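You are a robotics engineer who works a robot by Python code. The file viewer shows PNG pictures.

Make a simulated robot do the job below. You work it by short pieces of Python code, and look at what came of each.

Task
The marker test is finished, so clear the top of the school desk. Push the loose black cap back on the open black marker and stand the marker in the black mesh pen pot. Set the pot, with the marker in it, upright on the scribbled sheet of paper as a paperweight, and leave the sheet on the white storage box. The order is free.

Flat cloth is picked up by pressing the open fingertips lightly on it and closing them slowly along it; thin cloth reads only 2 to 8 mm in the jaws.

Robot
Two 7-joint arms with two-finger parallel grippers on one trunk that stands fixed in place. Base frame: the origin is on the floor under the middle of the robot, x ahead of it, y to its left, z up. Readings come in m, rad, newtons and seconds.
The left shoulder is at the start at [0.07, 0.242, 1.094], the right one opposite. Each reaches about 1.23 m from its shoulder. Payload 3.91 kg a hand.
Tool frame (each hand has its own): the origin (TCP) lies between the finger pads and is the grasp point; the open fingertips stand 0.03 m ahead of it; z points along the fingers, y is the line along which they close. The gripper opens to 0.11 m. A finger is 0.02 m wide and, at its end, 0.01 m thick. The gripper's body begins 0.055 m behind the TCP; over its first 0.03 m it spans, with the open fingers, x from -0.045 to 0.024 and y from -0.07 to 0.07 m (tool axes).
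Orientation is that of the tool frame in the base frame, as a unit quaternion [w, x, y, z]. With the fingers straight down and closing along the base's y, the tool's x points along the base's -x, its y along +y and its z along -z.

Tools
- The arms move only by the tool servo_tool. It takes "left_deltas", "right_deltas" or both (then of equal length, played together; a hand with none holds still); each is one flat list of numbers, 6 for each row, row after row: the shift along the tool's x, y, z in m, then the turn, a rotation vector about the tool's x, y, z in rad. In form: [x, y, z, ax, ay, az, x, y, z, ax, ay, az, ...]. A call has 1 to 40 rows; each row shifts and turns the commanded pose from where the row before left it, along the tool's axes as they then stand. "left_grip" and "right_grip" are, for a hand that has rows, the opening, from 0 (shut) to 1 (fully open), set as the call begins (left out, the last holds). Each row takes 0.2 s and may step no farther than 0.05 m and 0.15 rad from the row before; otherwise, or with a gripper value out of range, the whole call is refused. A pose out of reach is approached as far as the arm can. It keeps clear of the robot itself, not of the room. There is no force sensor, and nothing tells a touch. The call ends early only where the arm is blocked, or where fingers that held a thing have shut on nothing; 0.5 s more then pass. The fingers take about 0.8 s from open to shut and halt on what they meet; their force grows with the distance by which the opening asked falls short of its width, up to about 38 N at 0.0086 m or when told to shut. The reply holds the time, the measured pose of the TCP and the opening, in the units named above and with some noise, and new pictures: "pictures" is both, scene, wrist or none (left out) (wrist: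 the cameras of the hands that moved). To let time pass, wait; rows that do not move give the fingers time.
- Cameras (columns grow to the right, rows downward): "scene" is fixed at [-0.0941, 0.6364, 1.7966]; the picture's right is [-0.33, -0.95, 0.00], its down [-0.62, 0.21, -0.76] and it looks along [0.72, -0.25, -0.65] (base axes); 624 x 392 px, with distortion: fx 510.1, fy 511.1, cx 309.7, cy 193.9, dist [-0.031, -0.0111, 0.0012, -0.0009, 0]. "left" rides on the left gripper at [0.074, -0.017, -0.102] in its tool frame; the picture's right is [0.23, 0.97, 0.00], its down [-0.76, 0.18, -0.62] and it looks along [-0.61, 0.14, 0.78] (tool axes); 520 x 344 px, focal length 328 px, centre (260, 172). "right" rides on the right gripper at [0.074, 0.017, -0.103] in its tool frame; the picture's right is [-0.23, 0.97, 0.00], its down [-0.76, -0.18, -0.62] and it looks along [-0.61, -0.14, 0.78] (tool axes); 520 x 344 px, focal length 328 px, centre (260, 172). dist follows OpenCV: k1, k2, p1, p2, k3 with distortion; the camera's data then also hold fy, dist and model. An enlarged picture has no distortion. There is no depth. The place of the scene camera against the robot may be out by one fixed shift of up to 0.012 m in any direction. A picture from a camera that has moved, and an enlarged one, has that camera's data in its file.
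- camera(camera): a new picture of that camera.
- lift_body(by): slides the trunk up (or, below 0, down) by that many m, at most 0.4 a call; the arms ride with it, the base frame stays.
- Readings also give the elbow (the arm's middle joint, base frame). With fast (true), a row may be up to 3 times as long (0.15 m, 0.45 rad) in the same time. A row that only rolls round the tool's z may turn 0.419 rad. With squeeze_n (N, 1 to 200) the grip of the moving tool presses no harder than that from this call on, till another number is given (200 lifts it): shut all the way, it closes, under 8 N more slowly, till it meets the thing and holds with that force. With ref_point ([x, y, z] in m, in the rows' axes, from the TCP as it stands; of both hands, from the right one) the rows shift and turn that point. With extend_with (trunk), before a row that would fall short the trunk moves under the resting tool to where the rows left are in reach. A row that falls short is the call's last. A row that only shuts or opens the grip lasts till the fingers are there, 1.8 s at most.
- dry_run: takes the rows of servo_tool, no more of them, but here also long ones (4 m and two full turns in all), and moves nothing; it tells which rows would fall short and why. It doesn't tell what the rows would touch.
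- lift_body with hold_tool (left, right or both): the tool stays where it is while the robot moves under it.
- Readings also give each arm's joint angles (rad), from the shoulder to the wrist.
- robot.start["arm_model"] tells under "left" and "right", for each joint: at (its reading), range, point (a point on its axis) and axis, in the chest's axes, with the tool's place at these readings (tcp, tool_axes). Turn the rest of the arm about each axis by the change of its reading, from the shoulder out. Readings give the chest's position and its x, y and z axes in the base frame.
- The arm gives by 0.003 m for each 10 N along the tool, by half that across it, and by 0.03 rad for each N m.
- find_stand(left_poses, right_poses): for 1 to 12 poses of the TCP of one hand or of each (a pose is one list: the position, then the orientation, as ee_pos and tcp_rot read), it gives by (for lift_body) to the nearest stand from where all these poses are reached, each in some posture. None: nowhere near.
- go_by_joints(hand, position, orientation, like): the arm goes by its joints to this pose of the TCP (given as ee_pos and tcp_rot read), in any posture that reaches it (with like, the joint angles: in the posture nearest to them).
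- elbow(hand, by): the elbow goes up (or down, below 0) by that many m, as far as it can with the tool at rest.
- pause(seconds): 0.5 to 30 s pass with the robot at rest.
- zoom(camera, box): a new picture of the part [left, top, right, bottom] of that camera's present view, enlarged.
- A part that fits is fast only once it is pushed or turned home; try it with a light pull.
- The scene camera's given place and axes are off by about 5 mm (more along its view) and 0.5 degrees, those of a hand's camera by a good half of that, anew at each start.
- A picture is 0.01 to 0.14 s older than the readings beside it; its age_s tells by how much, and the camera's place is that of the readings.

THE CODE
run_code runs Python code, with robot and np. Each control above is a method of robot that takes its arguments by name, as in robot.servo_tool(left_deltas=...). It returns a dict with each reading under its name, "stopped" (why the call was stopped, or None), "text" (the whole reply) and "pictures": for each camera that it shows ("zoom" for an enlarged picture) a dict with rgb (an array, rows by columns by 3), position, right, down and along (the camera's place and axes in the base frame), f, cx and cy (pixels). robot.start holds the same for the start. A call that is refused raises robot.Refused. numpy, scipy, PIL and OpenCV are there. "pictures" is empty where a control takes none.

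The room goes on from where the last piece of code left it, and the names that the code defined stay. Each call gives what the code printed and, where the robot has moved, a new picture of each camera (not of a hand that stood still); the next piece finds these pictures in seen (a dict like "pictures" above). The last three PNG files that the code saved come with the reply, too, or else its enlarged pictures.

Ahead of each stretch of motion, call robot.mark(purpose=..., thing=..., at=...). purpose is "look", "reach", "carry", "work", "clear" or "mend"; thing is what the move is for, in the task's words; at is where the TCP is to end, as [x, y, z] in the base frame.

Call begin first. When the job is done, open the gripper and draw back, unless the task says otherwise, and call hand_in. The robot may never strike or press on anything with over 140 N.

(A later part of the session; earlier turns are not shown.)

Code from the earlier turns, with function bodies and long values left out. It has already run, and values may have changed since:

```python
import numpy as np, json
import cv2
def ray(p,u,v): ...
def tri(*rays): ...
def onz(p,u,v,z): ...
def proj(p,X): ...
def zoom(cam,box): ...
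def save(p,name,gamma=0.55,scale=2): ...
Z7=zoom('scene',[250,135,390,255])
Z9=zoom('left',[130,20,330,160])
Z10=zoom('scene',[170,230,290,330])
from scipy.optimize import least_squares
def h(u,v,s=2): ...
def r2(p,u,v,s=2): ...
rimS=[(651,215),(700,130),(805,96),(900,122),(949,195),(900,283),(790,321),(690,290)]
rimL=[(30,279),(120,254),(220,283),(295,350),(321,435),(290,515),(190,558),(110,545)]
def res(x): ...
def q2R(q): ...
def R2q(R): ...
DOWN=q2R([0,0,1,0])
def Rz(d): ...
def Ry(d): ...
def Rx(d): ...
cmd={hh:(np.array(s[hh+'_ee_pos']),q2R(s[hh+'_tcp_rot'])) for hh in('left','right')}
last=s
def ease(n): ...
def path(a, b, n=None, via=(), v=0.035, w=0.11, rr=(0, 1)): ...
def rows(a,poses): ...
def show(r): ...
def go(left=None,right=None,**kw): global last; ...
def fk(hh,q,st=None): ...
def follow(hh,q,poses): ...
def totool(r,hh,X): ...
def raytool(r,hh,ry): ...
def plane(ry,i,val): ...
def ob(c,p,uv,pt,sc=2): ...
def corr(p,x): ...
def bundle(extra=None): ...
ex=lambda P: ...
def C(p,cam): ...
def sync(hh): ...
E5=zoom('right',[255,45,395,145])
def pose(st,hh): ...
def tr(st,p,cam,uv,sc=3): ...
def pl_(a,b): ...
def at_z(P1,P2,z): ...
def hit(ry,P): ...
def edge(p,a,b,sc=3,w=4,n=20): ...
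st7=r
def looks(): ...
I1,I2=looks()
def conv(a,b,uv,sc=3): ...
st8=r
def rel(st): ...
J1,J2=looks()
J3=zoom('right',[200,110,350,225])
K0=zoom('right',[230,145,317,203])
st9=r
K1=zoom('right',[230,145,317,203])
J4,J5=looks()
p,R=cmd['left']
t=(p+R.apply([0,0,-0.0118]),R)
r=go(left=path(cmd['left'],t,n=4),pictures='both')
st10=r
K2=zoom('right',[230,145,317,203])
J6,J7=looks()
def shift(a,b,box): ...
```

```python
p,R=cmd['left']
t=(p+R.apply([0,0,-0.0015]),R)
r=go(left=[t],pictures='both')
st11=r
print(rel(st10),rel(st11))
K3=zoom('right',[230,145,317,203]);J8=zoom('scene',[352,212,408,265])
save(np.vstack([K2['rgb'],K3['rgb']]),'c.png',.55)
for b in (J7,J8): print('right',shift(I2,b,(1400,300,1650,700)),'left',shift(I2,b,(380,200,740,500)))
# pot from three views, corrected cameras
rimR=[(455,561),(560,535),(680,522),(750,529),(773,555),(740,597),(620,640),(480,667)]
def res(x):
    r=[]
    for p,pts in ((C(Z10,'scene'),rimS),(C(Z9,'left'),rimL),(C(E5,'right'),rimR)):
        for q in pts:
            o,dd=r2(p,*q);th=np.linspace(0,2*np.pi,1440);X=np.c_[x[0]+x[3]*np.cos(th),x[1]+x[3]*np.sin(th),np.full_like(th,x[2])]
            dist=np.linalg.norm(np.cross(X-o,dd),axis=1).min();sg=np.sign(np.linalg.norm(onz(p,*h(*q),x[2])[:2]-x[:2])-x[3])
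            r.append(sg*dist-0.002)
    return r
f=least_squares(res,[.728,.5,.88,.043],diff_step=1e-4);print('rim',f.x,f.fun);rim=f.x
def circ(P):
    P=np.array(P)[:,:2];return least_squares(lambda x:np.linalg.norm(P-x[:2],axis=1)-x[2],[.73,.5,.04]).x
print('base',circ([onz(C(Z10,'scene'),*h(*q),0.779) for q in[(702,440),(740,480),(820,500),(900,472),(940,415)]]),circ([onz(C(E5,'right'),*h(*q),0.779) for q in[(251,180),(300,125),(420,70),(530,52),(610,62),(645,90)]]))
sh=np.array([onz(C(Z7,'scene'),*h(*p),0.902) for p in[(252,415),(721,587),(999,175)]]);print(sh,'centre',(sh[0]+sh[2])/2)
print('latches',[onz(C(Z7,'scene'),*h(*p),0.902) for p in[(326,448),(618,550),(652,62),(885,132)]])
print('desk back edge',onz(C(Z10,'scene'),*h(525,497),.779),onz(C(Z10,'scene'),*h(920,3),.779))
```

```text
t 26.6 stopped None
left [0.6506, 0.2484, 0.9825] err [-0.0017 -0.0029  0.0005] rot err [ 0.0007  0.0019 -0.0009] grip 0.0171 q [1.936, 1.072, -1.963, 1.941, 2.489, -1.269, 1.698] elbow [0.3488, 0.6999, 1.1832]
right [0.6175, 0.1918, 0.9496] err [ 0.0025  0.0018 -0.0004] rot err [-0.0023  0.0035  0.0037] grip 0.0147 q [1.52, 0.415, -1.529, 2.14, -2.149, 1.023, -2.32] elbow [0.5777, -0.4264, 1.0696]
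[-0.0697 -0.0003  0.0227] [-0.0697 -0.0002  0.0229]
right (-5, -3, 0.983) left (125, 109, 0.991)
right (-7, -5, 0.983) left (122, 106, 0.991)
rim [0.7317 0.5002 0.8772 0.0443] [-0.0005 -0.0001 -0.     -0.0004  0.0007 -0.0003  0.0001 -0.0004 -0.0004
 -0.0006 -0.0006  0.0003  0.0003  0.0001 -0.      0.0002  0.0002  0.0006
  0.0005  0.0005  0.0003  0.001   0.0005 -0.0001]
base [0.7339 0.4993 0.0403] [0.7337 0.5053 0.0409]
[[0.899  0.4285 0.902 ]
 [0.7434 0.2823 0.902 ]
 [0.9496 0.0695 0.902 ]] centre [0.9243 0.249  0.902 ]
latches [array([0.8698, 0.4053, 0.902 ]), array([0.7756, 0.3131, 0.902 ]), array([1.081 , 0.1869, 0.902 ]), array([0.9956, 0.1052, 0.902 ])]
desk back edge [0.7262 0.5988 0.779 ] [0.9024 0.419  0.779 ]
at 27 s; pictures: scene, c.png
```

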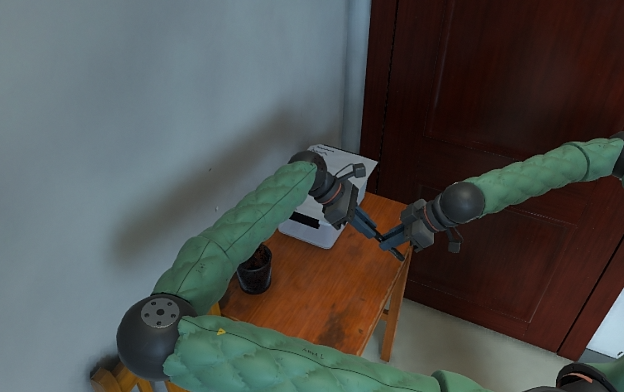

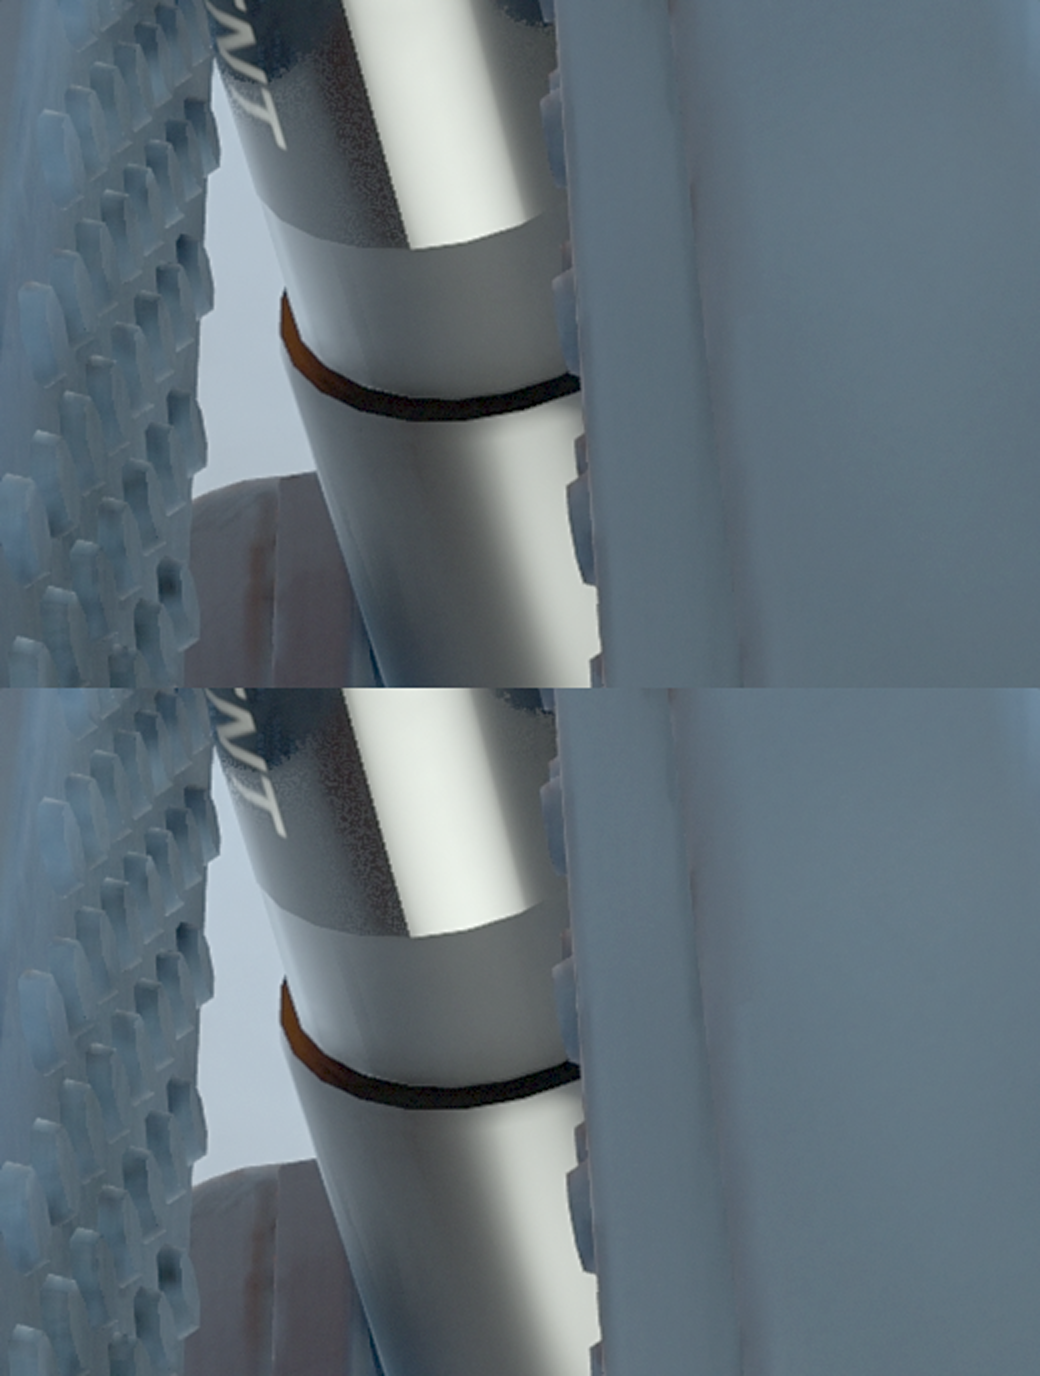

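```python
p,R=cmd['right']
t=(p+R.apply([0.0,0,-0.11])+[0.01,-0.02,-0.01],Rz(-8)*R)
pr=[cmd['right']]*2+path(cmd['right'],t,n=7,via=[p+R.apply([0,0,-0.06])])
print(robot.dry_run(right_deltas=rows(cmd['right'],pr))['text'])
robot.mark(purpose='clear',thing='capped black marker',at=t[0].tolist())
r=go(right=pr,right_grip=1.0,pictures='both')
st12=r
L1,L2=looks()
```

```text
every row is in reach
t 29.4 stopped None
left [0.6502, 0.2495, 0.9846] err [-0.0021 -0.0018  0.0026] rot err [ 0.0007  0.0019 -0.0009] grip 0.0171 q [1.948, 1.07, -1.981, 1.937, 2.496, -1.269, 1.688] elbow [0.3451, 0.6993, 1.1861]
right [0.587, 0.1042, 1.0173] err [ 0.0009  0.0016 -0.0005] rot err [-0.0005 -0.0005 -0.0002] grip 0.11 q [1.597, 0.564, -1.45, 2.307, -2.087, 1.148, -2.189] elbow [0.548, -0.4999, 1.1085]
at 29 s; pictures: scene, right, a.png, b.png
```

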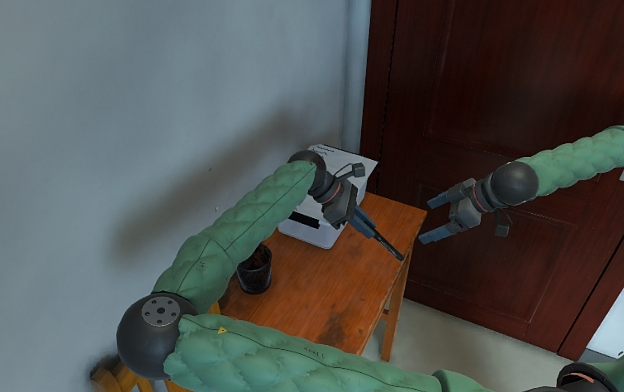

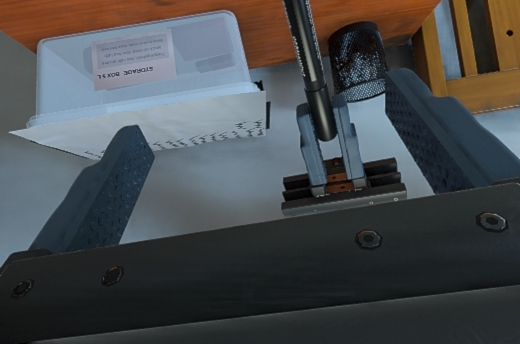

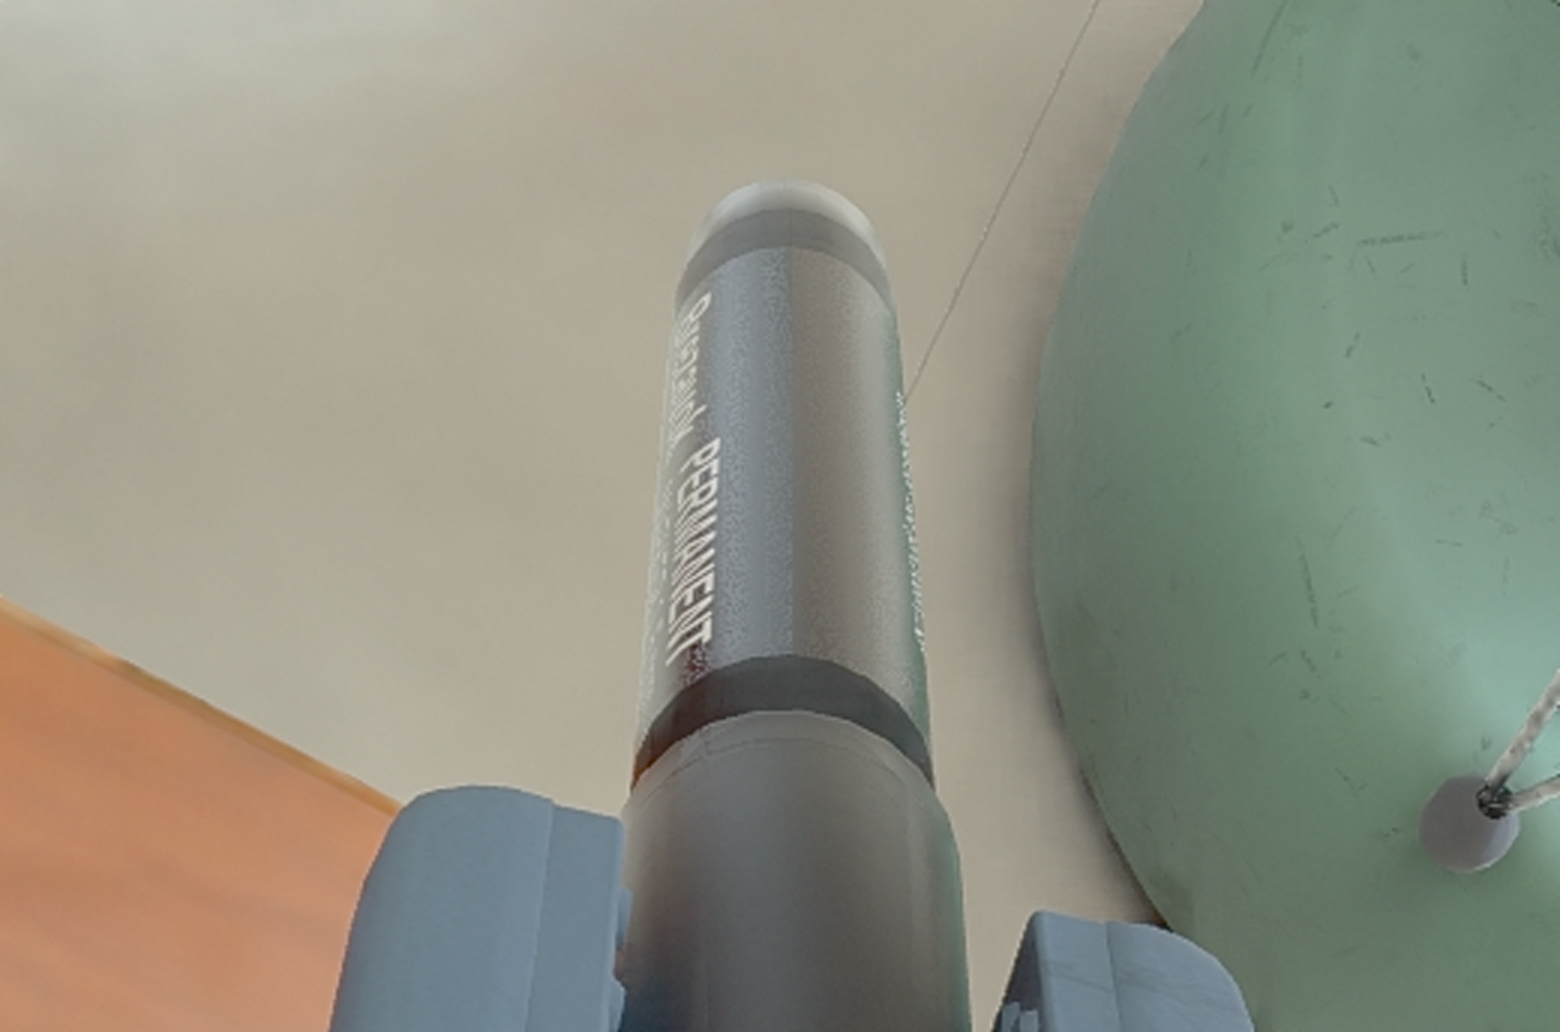

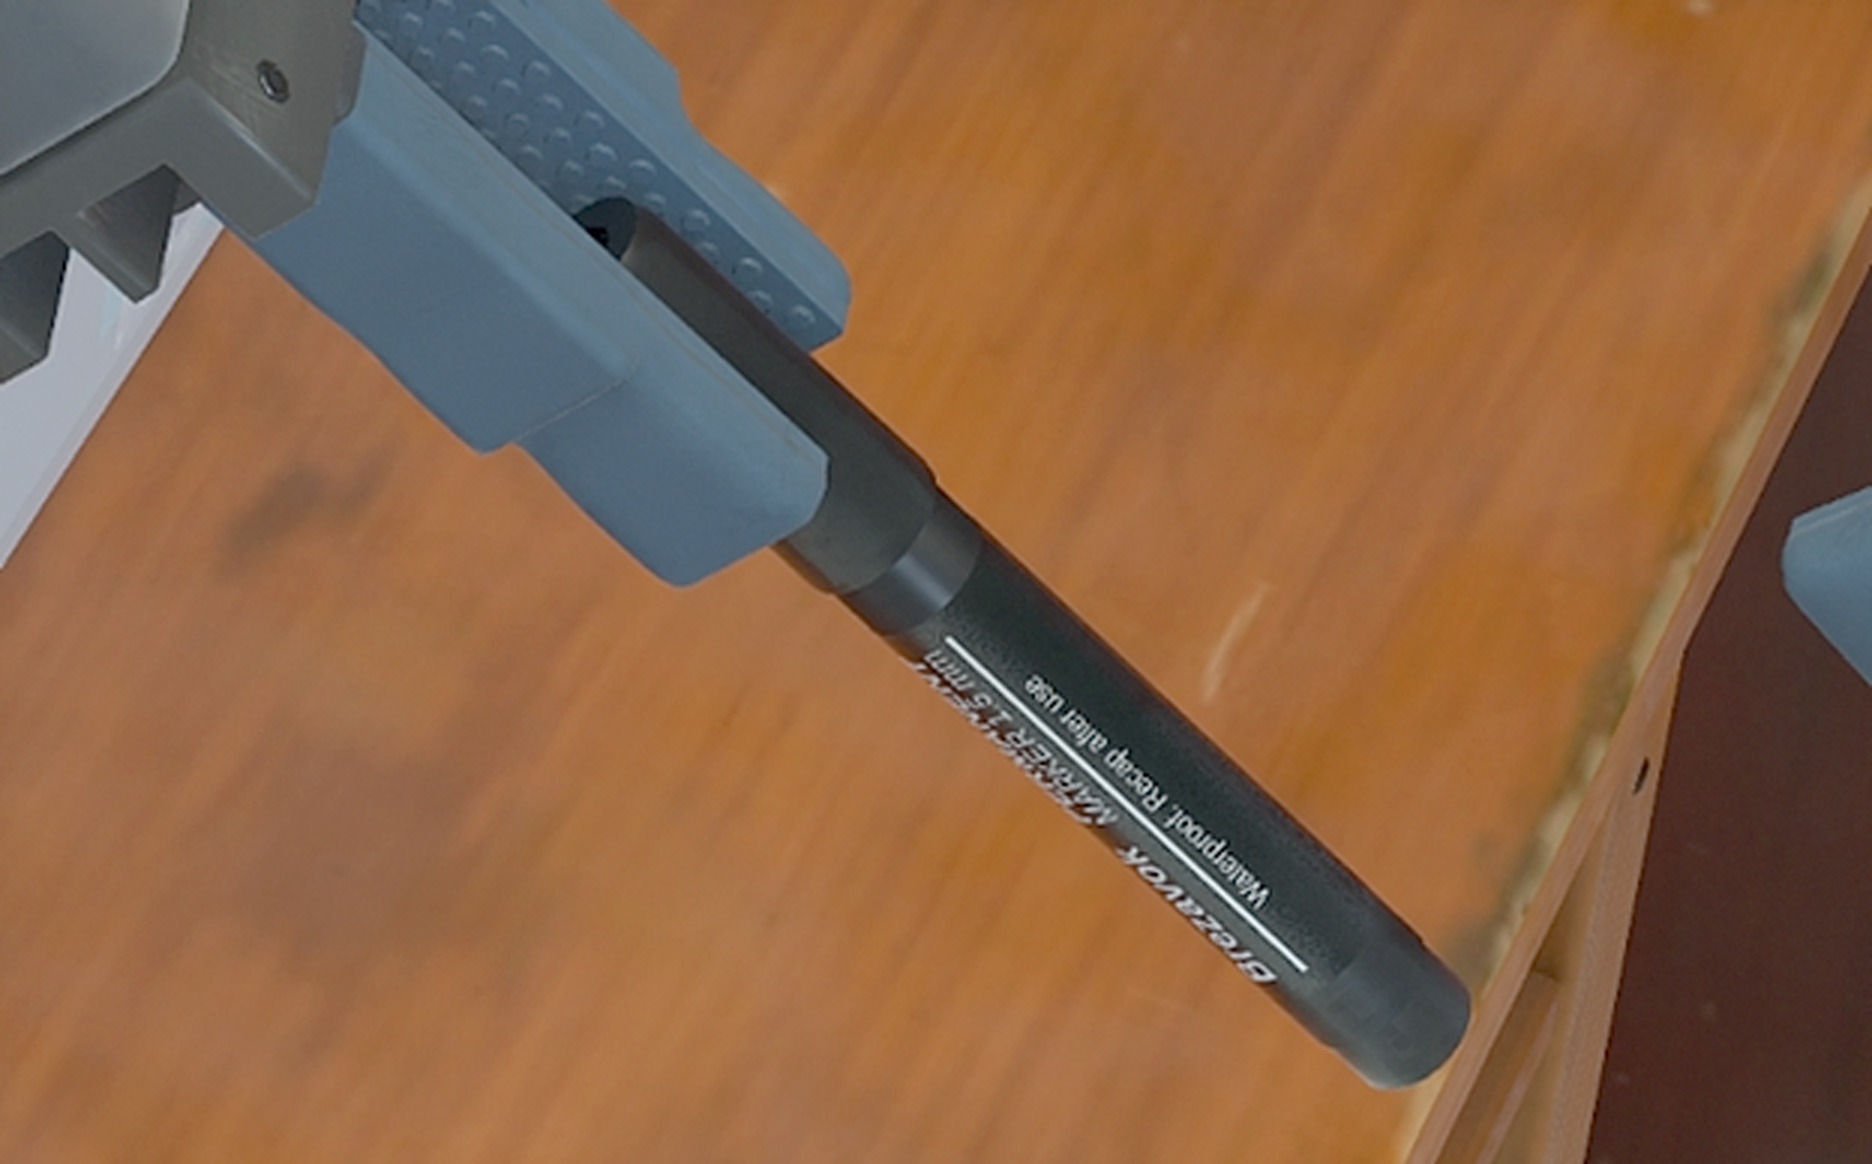

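```python
w=np.array([.7071,.7071,0]);potc=np.array([0.7325,0.5005,0])
Rp=Rz(45)*DOWN*Ry(-15)
FO=np.array([0,0,0.138])
p,R=cmd['left']
f0=(p+R.apply(FO),R);f1=(potc-0.002*w+[0,0,0.893],Rp)
pf=path(f0,f1,n=16,via=[f0[0]+[0.03,0.10,0.04],f1[0]+[-0.005,-0.015,0.045]],rr=(0,0.9))
pl=[(a-b.apply(FO),b) for a,b in pf]
txt=robot.dry_run(left_deltas=rows(cmd['left'],pl))['text'];print(txt)
QL=follow('left',last['left_joint angles'],pl);print(QL[-1],max(fk('left',q)[2][5][:2].sum() for q in QL))
assert 'every row' in txt
robot.mark(purpose='carry',thing='capped black marker into the black mesh pen pot',at=(pl[-1][0]-[0,0,0.11]).tolist())
r=go(left=pl,pictures='both');st13=r
M1=zoom('left',[160,0,370,140]);M2=zoom('scene',[205,205,305,300]);M3=zoom('right',[300,10,440,140])
save(M1,'a.png',.55);save(M2,'b.png',.6);save(M3,'c.png',.6)
```

```text
every row is in reach
[ 2.2143  1.196  -2.1223  1.9546  1.5389 -1.5157  1.4882] 1.11008832410269
t 32.9 stopped None
left [0.7042, 0.473, 1.0301] err [-0.0016 -0.0008  0.0038] rot err [-0.0041 -0.0005  0.0013] grip 0.0171 q [2.227, 1.201, -2.105, 1.984, 1.539, -1.545, 1.51] elbow [0.26, 0.7338, 1.2164]
right [0.5874, 0.1042, 1.0174] err [ 0.0013  0.0016 -0.0004] rot err [-0.002   0.0015 -0.0015] grip 0.11 q [1.597, 0.565, -1.45, 2.307, -2.087, 1.145, -2.192] elbow [0.5454, -0.4991, 1.1104]
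at 33 s; pictures: scene, left, a.png, b.png, c.png
```

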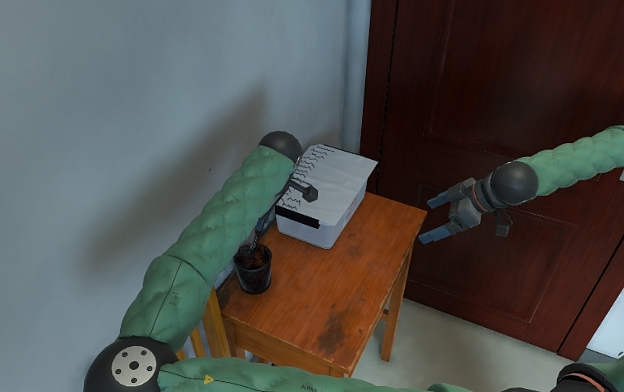

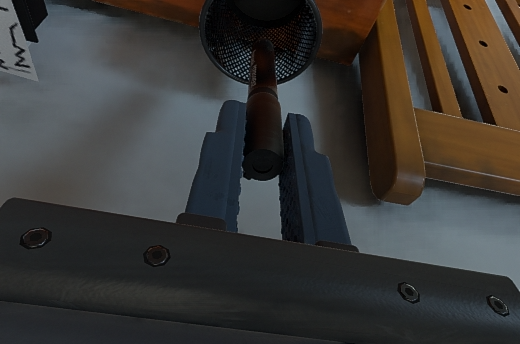

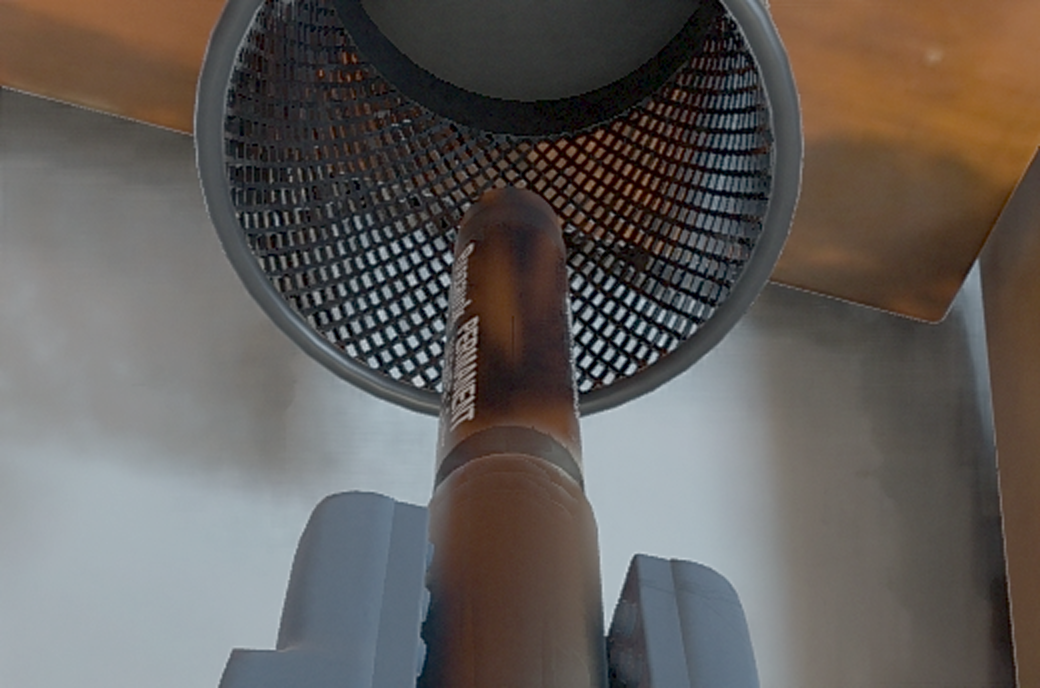

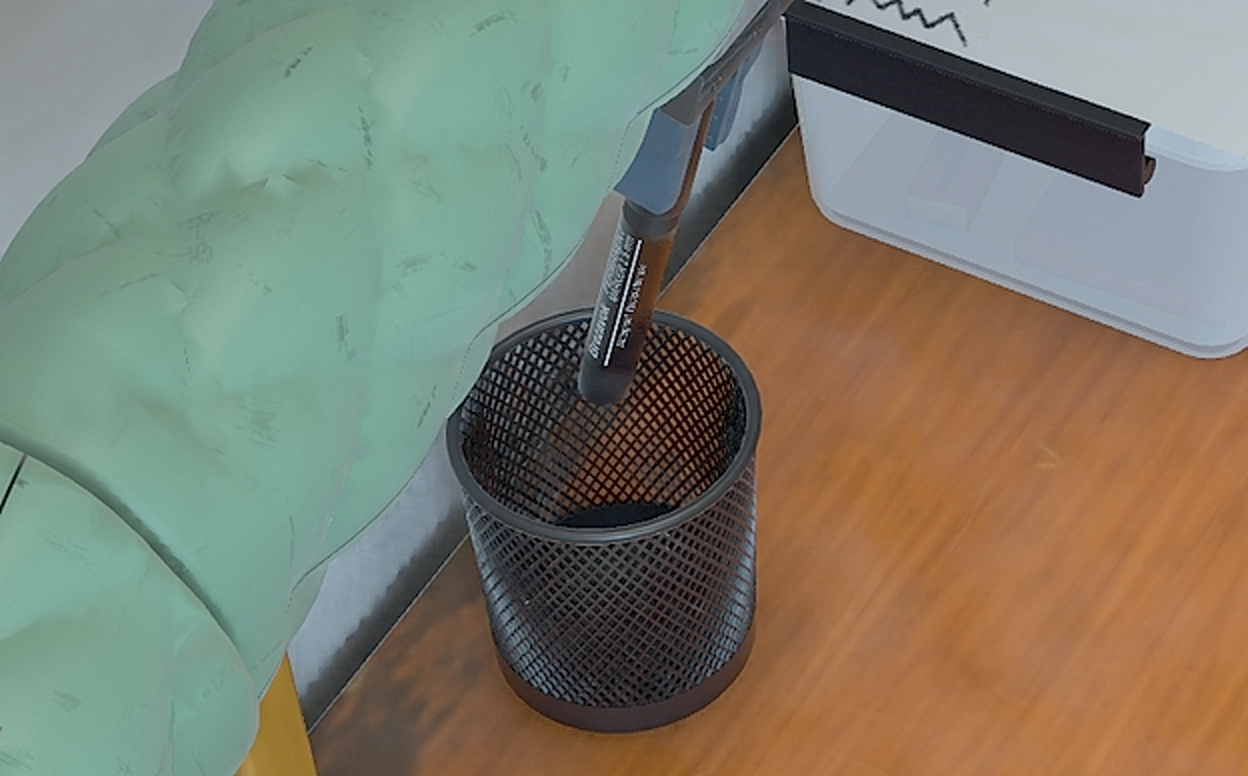

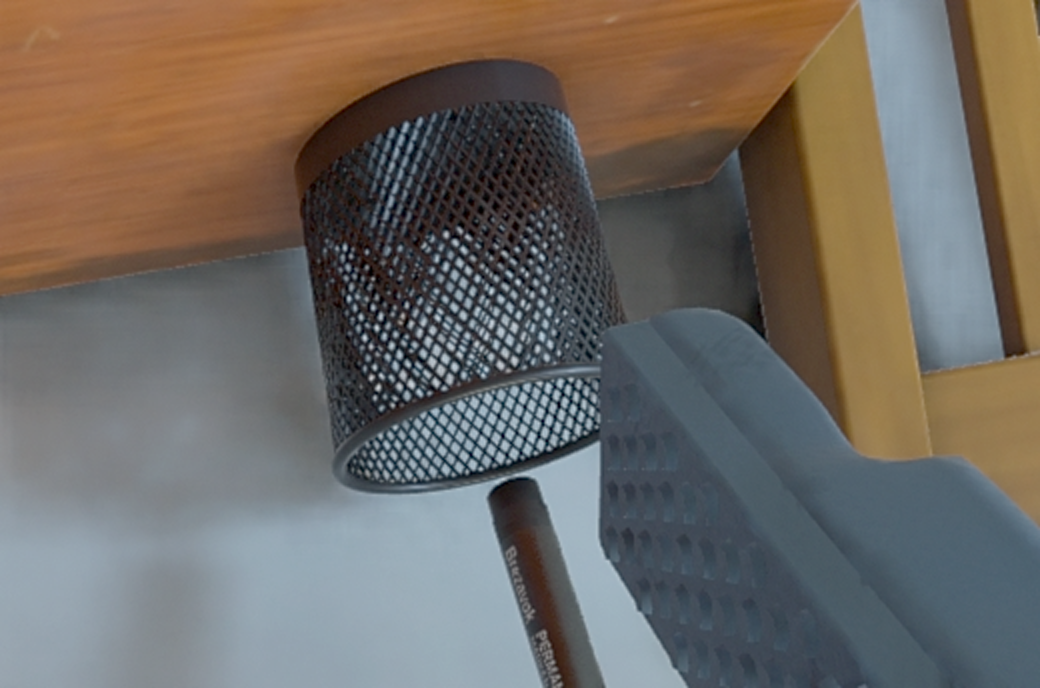

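```python
M1c,M2c,M3c=C(M1,'left'),C(M2,'scene'),C(M3,'right')
ft=tri(r2(M2c,603,387),r2(M3c,514,490));print('foot',ft,totool(last,'left',ft[0]))
print('foot3',tri(r2(M2c,603,387),r2(M3c,514,490),r2(M1c,511,240)))
pL,RLm=pose(last,'left');print('kin foot',pL+RLm.apply(FO))
print('rim',circ([onz(M1c,*h(*q),0.877) for q in[(228,5),(194,130),(220,245),(310,355),(435,416),(590,414),(720,340),(785,240),(803,140),(768,8)]]))
print('rim in',circ([onz(M1c,*h(*q),0.877) for q in[(260,5),(224,130),(250,245),(330,338),(435,390),(590,388),(705,318),(757,235),(774,140),(737,8)]]))
for z in(0.779,0.783,0.787): print('floor',z,circ([onz(M1c,*h(*q),z) for q in[(362,3),(400,50),(460,88),(530,101),(600,88),(660,50),(698,3)]]))
print('spot2',onz(M1c,*h(933,56),0.779),tri(r2(M1c,933,56),r2(C(Z10,'scene'),655,589)))
```

```text
foot (array([0.727 , 0.4998, 0.8965]), [2.3661369248903915e-06, 2.3661369249476852e-06]) [0.0007 0.0023 0.1381]
foot3 (array([0.7271, 0.4998, 0.8965]), [4.55074158656672e-05, 7.759593436850091e-05, 0.00010947826724855739])
kin foot [0.7291 0.4987 0.8968]
rim [0.7312 0.5    0.0466]
rim in [0.7305 0.4992 0.0422]
floor 0.779 [0.7323 0.5019 0.0382]
floor 0.783 [0.7312 0.5006 0.0378]
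floor 0.787 [0.7302 0.4992 0.0373]
spot2 [0.6761 0.5682 0.779 ] (array([0.6759, 0.5672, 0.7809]), [6.399276767679214e-05, 6.399276767670642e-05])
at 33 s; pictures: none, as the robot has not moved
```

```python
p,R=cmd['left']
t=(p+[0.0007,-0.003,-0.1115],R)
r=go(left=path(cmd['left'],t,n=8),pictures='both');st14=r
N1=zoom('left',[130,0,400,200]);N2=zoom('scene',[205,215,305,305]);N3=zoom('right',[300,10,440,140])
save(N1,'a.png',.55);save(N2,'b.png',.6);save(N3,'c.png',.6)
pL,RLm=pose(last,'left');print('kin foot',pL+RLm.apply(FO))
```

```text
t 34.9 stopped None
left [0.7044, 0.4678, 0.9201] err [-0.0021 -0.003   0.0053] rot err [-0.0044 -0.0049  0.0014] grip 0.0171 q [2.054, 1.213, -2.114, 2.014, 1.407, -1.421, 1.573] elbow [0.2736, 0.7364, 1.178]
right [0.587, 0.1037, 1.0177] err [ 0.0009  0.0011 -0.0001] rot err [-0.001   0.0018  0.001 ] grip 0.11 q [1.597, 0.565, -1.45, 2.306, -2.086, 1.147, -2.192] elbow [0.5454, -0.4991, 1.1104]
kin foot [0.7297 0.494  0.787 ]
at 35 s; pictures: scene, left, a.png, b.png, c.png
```

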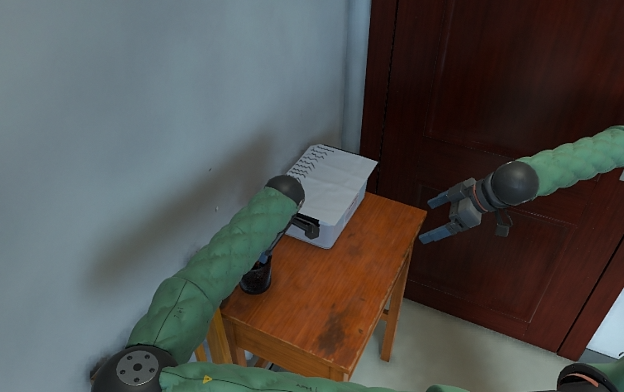

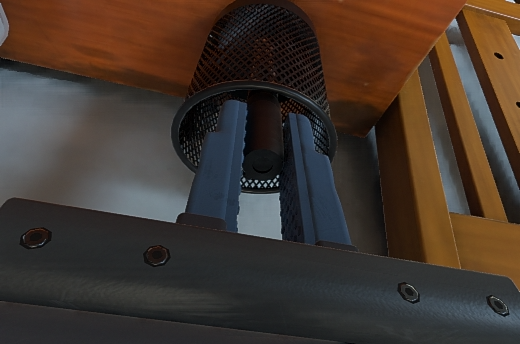

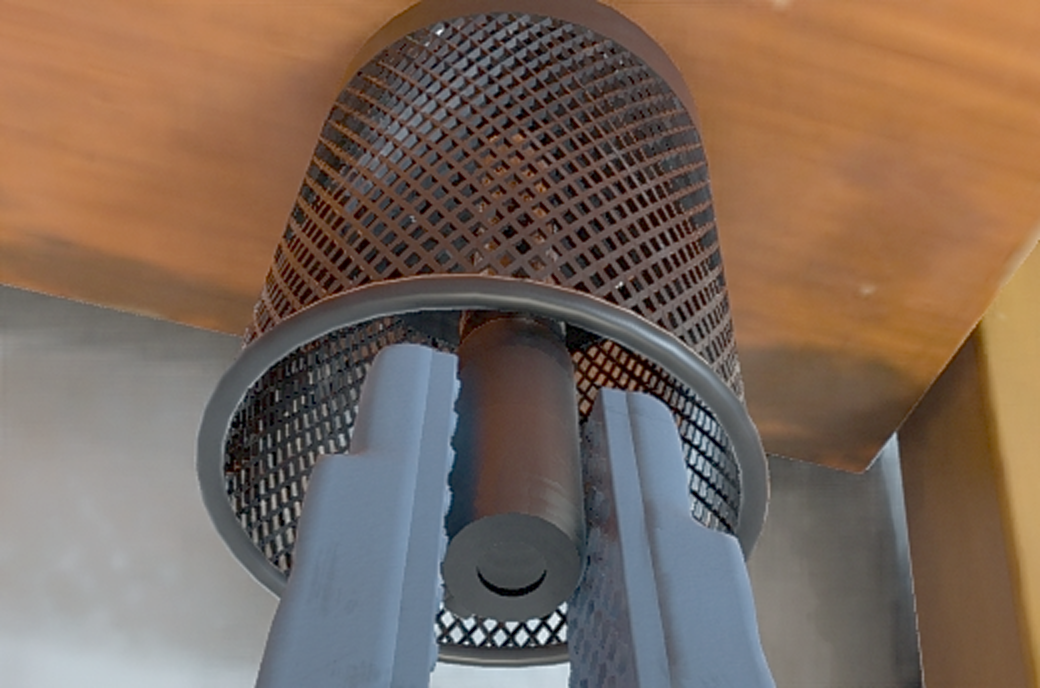

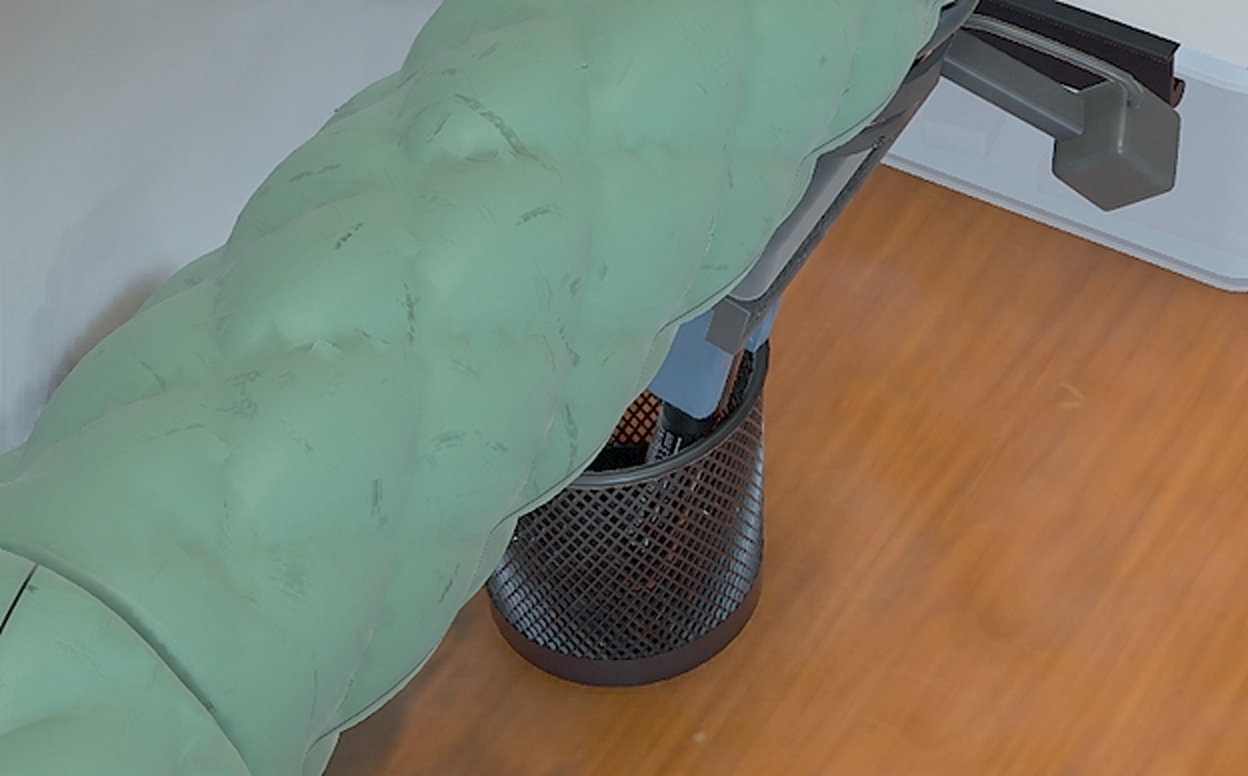

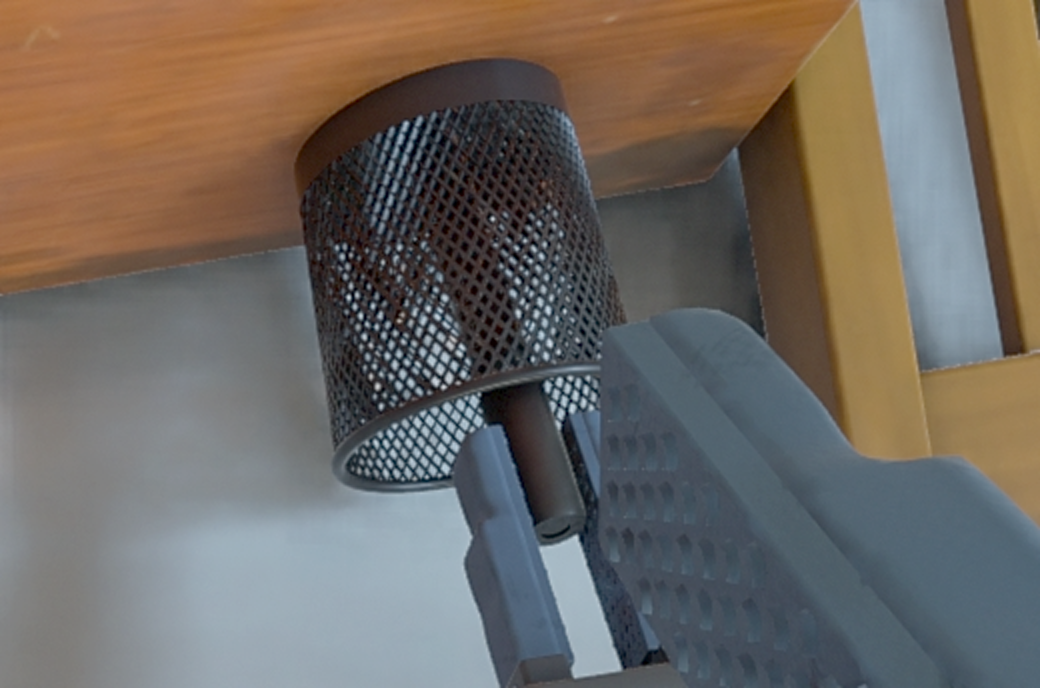

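```python
N1c=C(N1,'left')
print('rim',circ([onz(N1c,*h(*q),0.877) for q in[(194,460),(215,385),(300,310),(470,274),(620,305),(735,400),(769,495),(750,560),(500,666),(270,590),(215,530)]]))
p,R=cmd['left']
t=(p+[0,0,-0.0025],R)
r=go(left=[t])
robot.mark(purpose='clear',thing='capped black marker',at=t[0].tolist())
r=go(left=[t],left_grip=1.0,pictures='both');st15=r
O1=zoom('left',[110,0,420,210]);O2=zoom('scene',[205,215,305,305]);O3=zoom('right',[300,10,440,140])
save(O1,'a.png',.55);save(O2,'b.png',.6);save(O3,'c.png',.6)
```

```text
rim [0.7315 0.4992 0.0473]
t 35.5 stopped None
left [0.7047, 0.4671, 0.9196] err [-0.0018 -0.0037  0.0073] rot err [-0.0043 -0.0113 -0.0013] grip 0.0171 q [2.053, 1.211, -2.112, 2.014, 1.401, -1.421, 1.576] elbow [0.2732, 0.7349, 1.1787]
right [0.5872, 0.1038, 1.0175] err [ 0.0011  0.0012 -0.0003] rot err [-0.001   0.0018  0.001 ] grip 0.11 q [1.595, 0.564, -1.45, 2.304, -2.086, 1.145, -2.194] elbow [0.5498, -0.5015, 1.1093]
t 36.6 stopped None
left [0.7037, 0.4683, 0.9135] err [-0.0028 -0.0025  0.0012] rot err [-0.0036 -0.0022 -0.0006] grip 0.1102 q [2.047, 1.215, -2.114, 2.012, 1.407, -1.415, 1.574] elbow [0.2746, 0.739, 1.1768]
right [0.5879, 0.1037, 1.0164] err [ 0.0018  0.0011 -0.0014] rot err [-0.0005 -0.0005 -0.0002] grip 0.11 q [1.597, 0.564, -1.45, 2.306, -2.086, 1.147, -2.192] elbow [0.5442, -0.5034, 1.1111]
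at 37 s; pictures: scene, left, a.png, b.png, c.png
```

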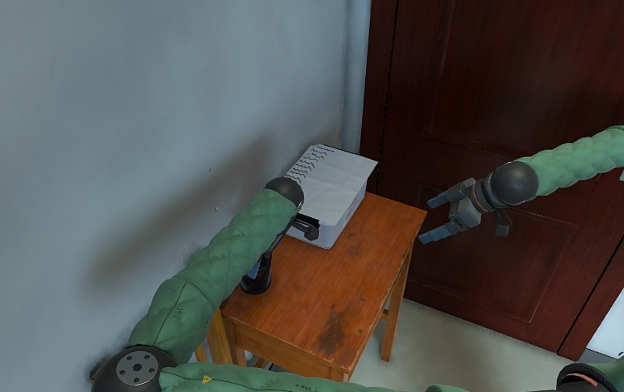

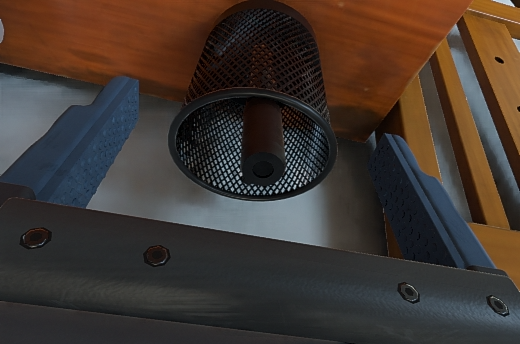

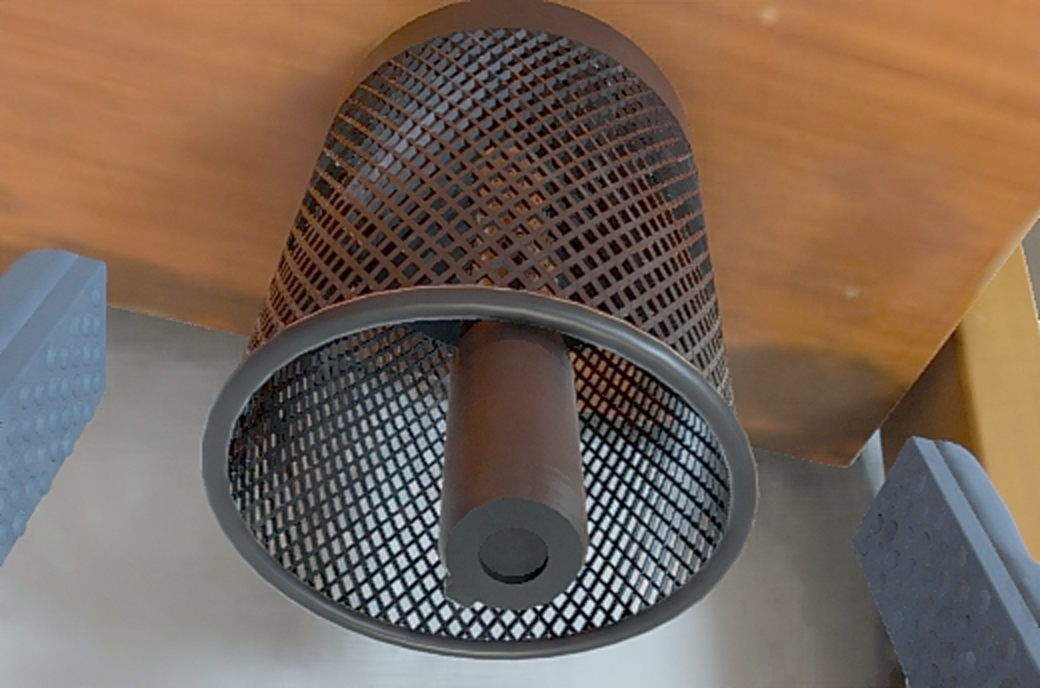

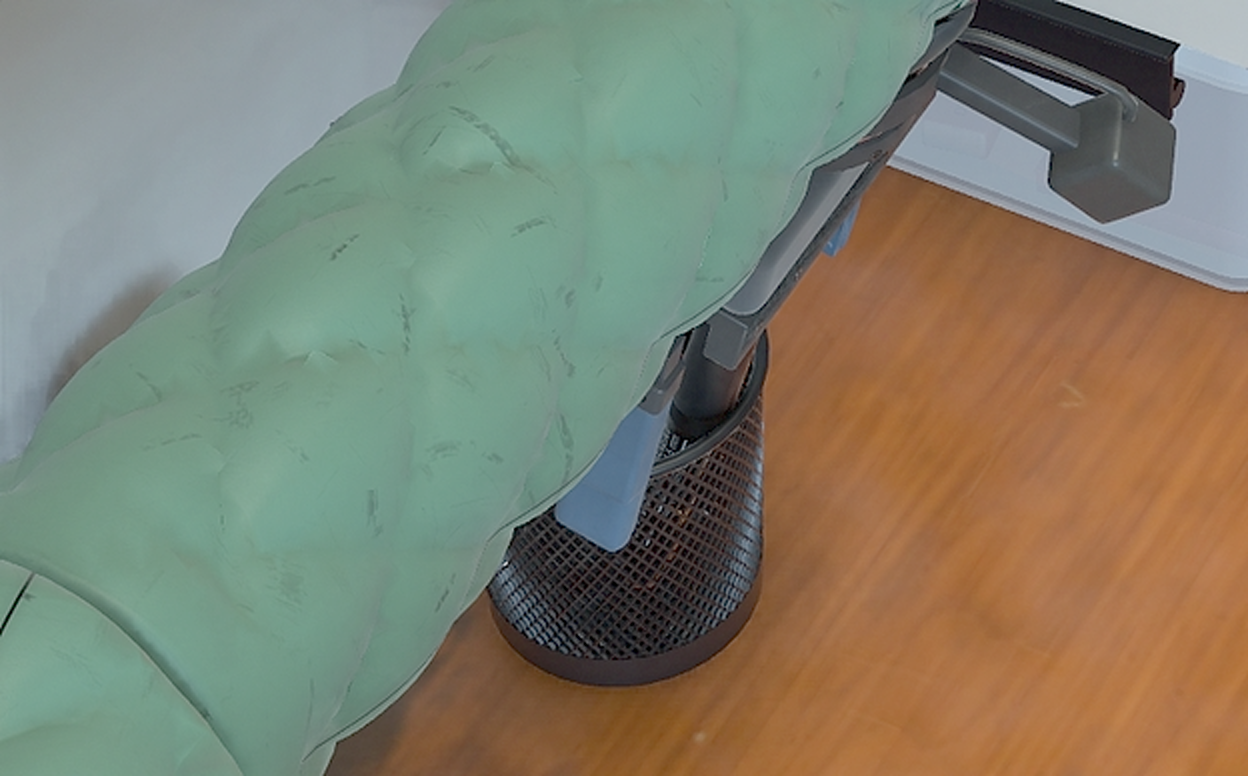

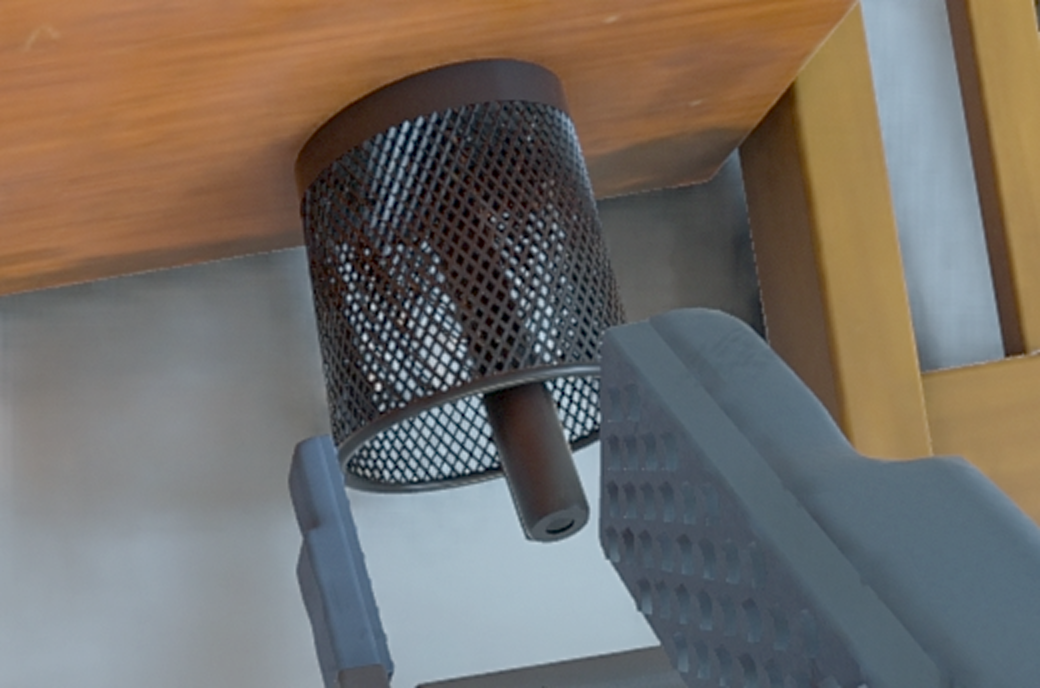

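```python
O1c=C(O1,'left')
rc=circ([onz(O1c,*h(*q),0.877) for q in[(200,460),(222,385),(310,317),(470,285),(620,318),(725,400),(758,495),(735,570),(620,641),(500,659),(350,635),(230,545)]]);print(rc)
rcw=np.r_[rc[:2],0.877];rt=totool(last,'left',rcw);print('rim centre in tool',rt)
p,R=cmd['left']
t=(p+R.apply(rt-[0,0,0.012])+[0,0,-0.001],R)
robot.mark(purpose='reach',thing='black mesh pen pot',at=t[0].tolist())
r=go(left=path(cmd['left'],t,n=6,via=[np.r_[t[0][:2],p[2]]-0.008*w]),pictures='both');st16=r
P1=zoom('left',[60,0,460,260]);P2=zoom('scene',[205,215,305,305]);P3=zoom('right',[300,10,440,140])
save(P1,'a.png',.55);save(P2,'b.png',.6);save(P3,'c.png',.6)
```

```text
[0.7324 0.4998 0.0475]
rim centre in tool [-0.0316  0.0018  0.0464]
t 38.1 stopped None
left [0.7311, 0.4977, 0.8872] err [-0.002  -0.0023  0.0009] rot err [-0.0036 -0.0022 -0.0006] grip 0.1102 q [1.993, 1.206, -2.112, 1.927, 1.388, -1.363, 1.513] elbow [0.2788, 0.7335, 1.1672]
right [0.5878, 0.1036, 1.0163] err [ 0.0017  0.001  -0.0015] rot err [-0.0005 -0.0005 -0.0002] grip 0.11 q [1.597, 0.565, -1.45, 2.307, -2.086, 1.147, -2.192] elbow [0.5442, -0.5034, 1.1111]
at 38 s; pictures: scene, left, a.png, b.png, c.png
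```

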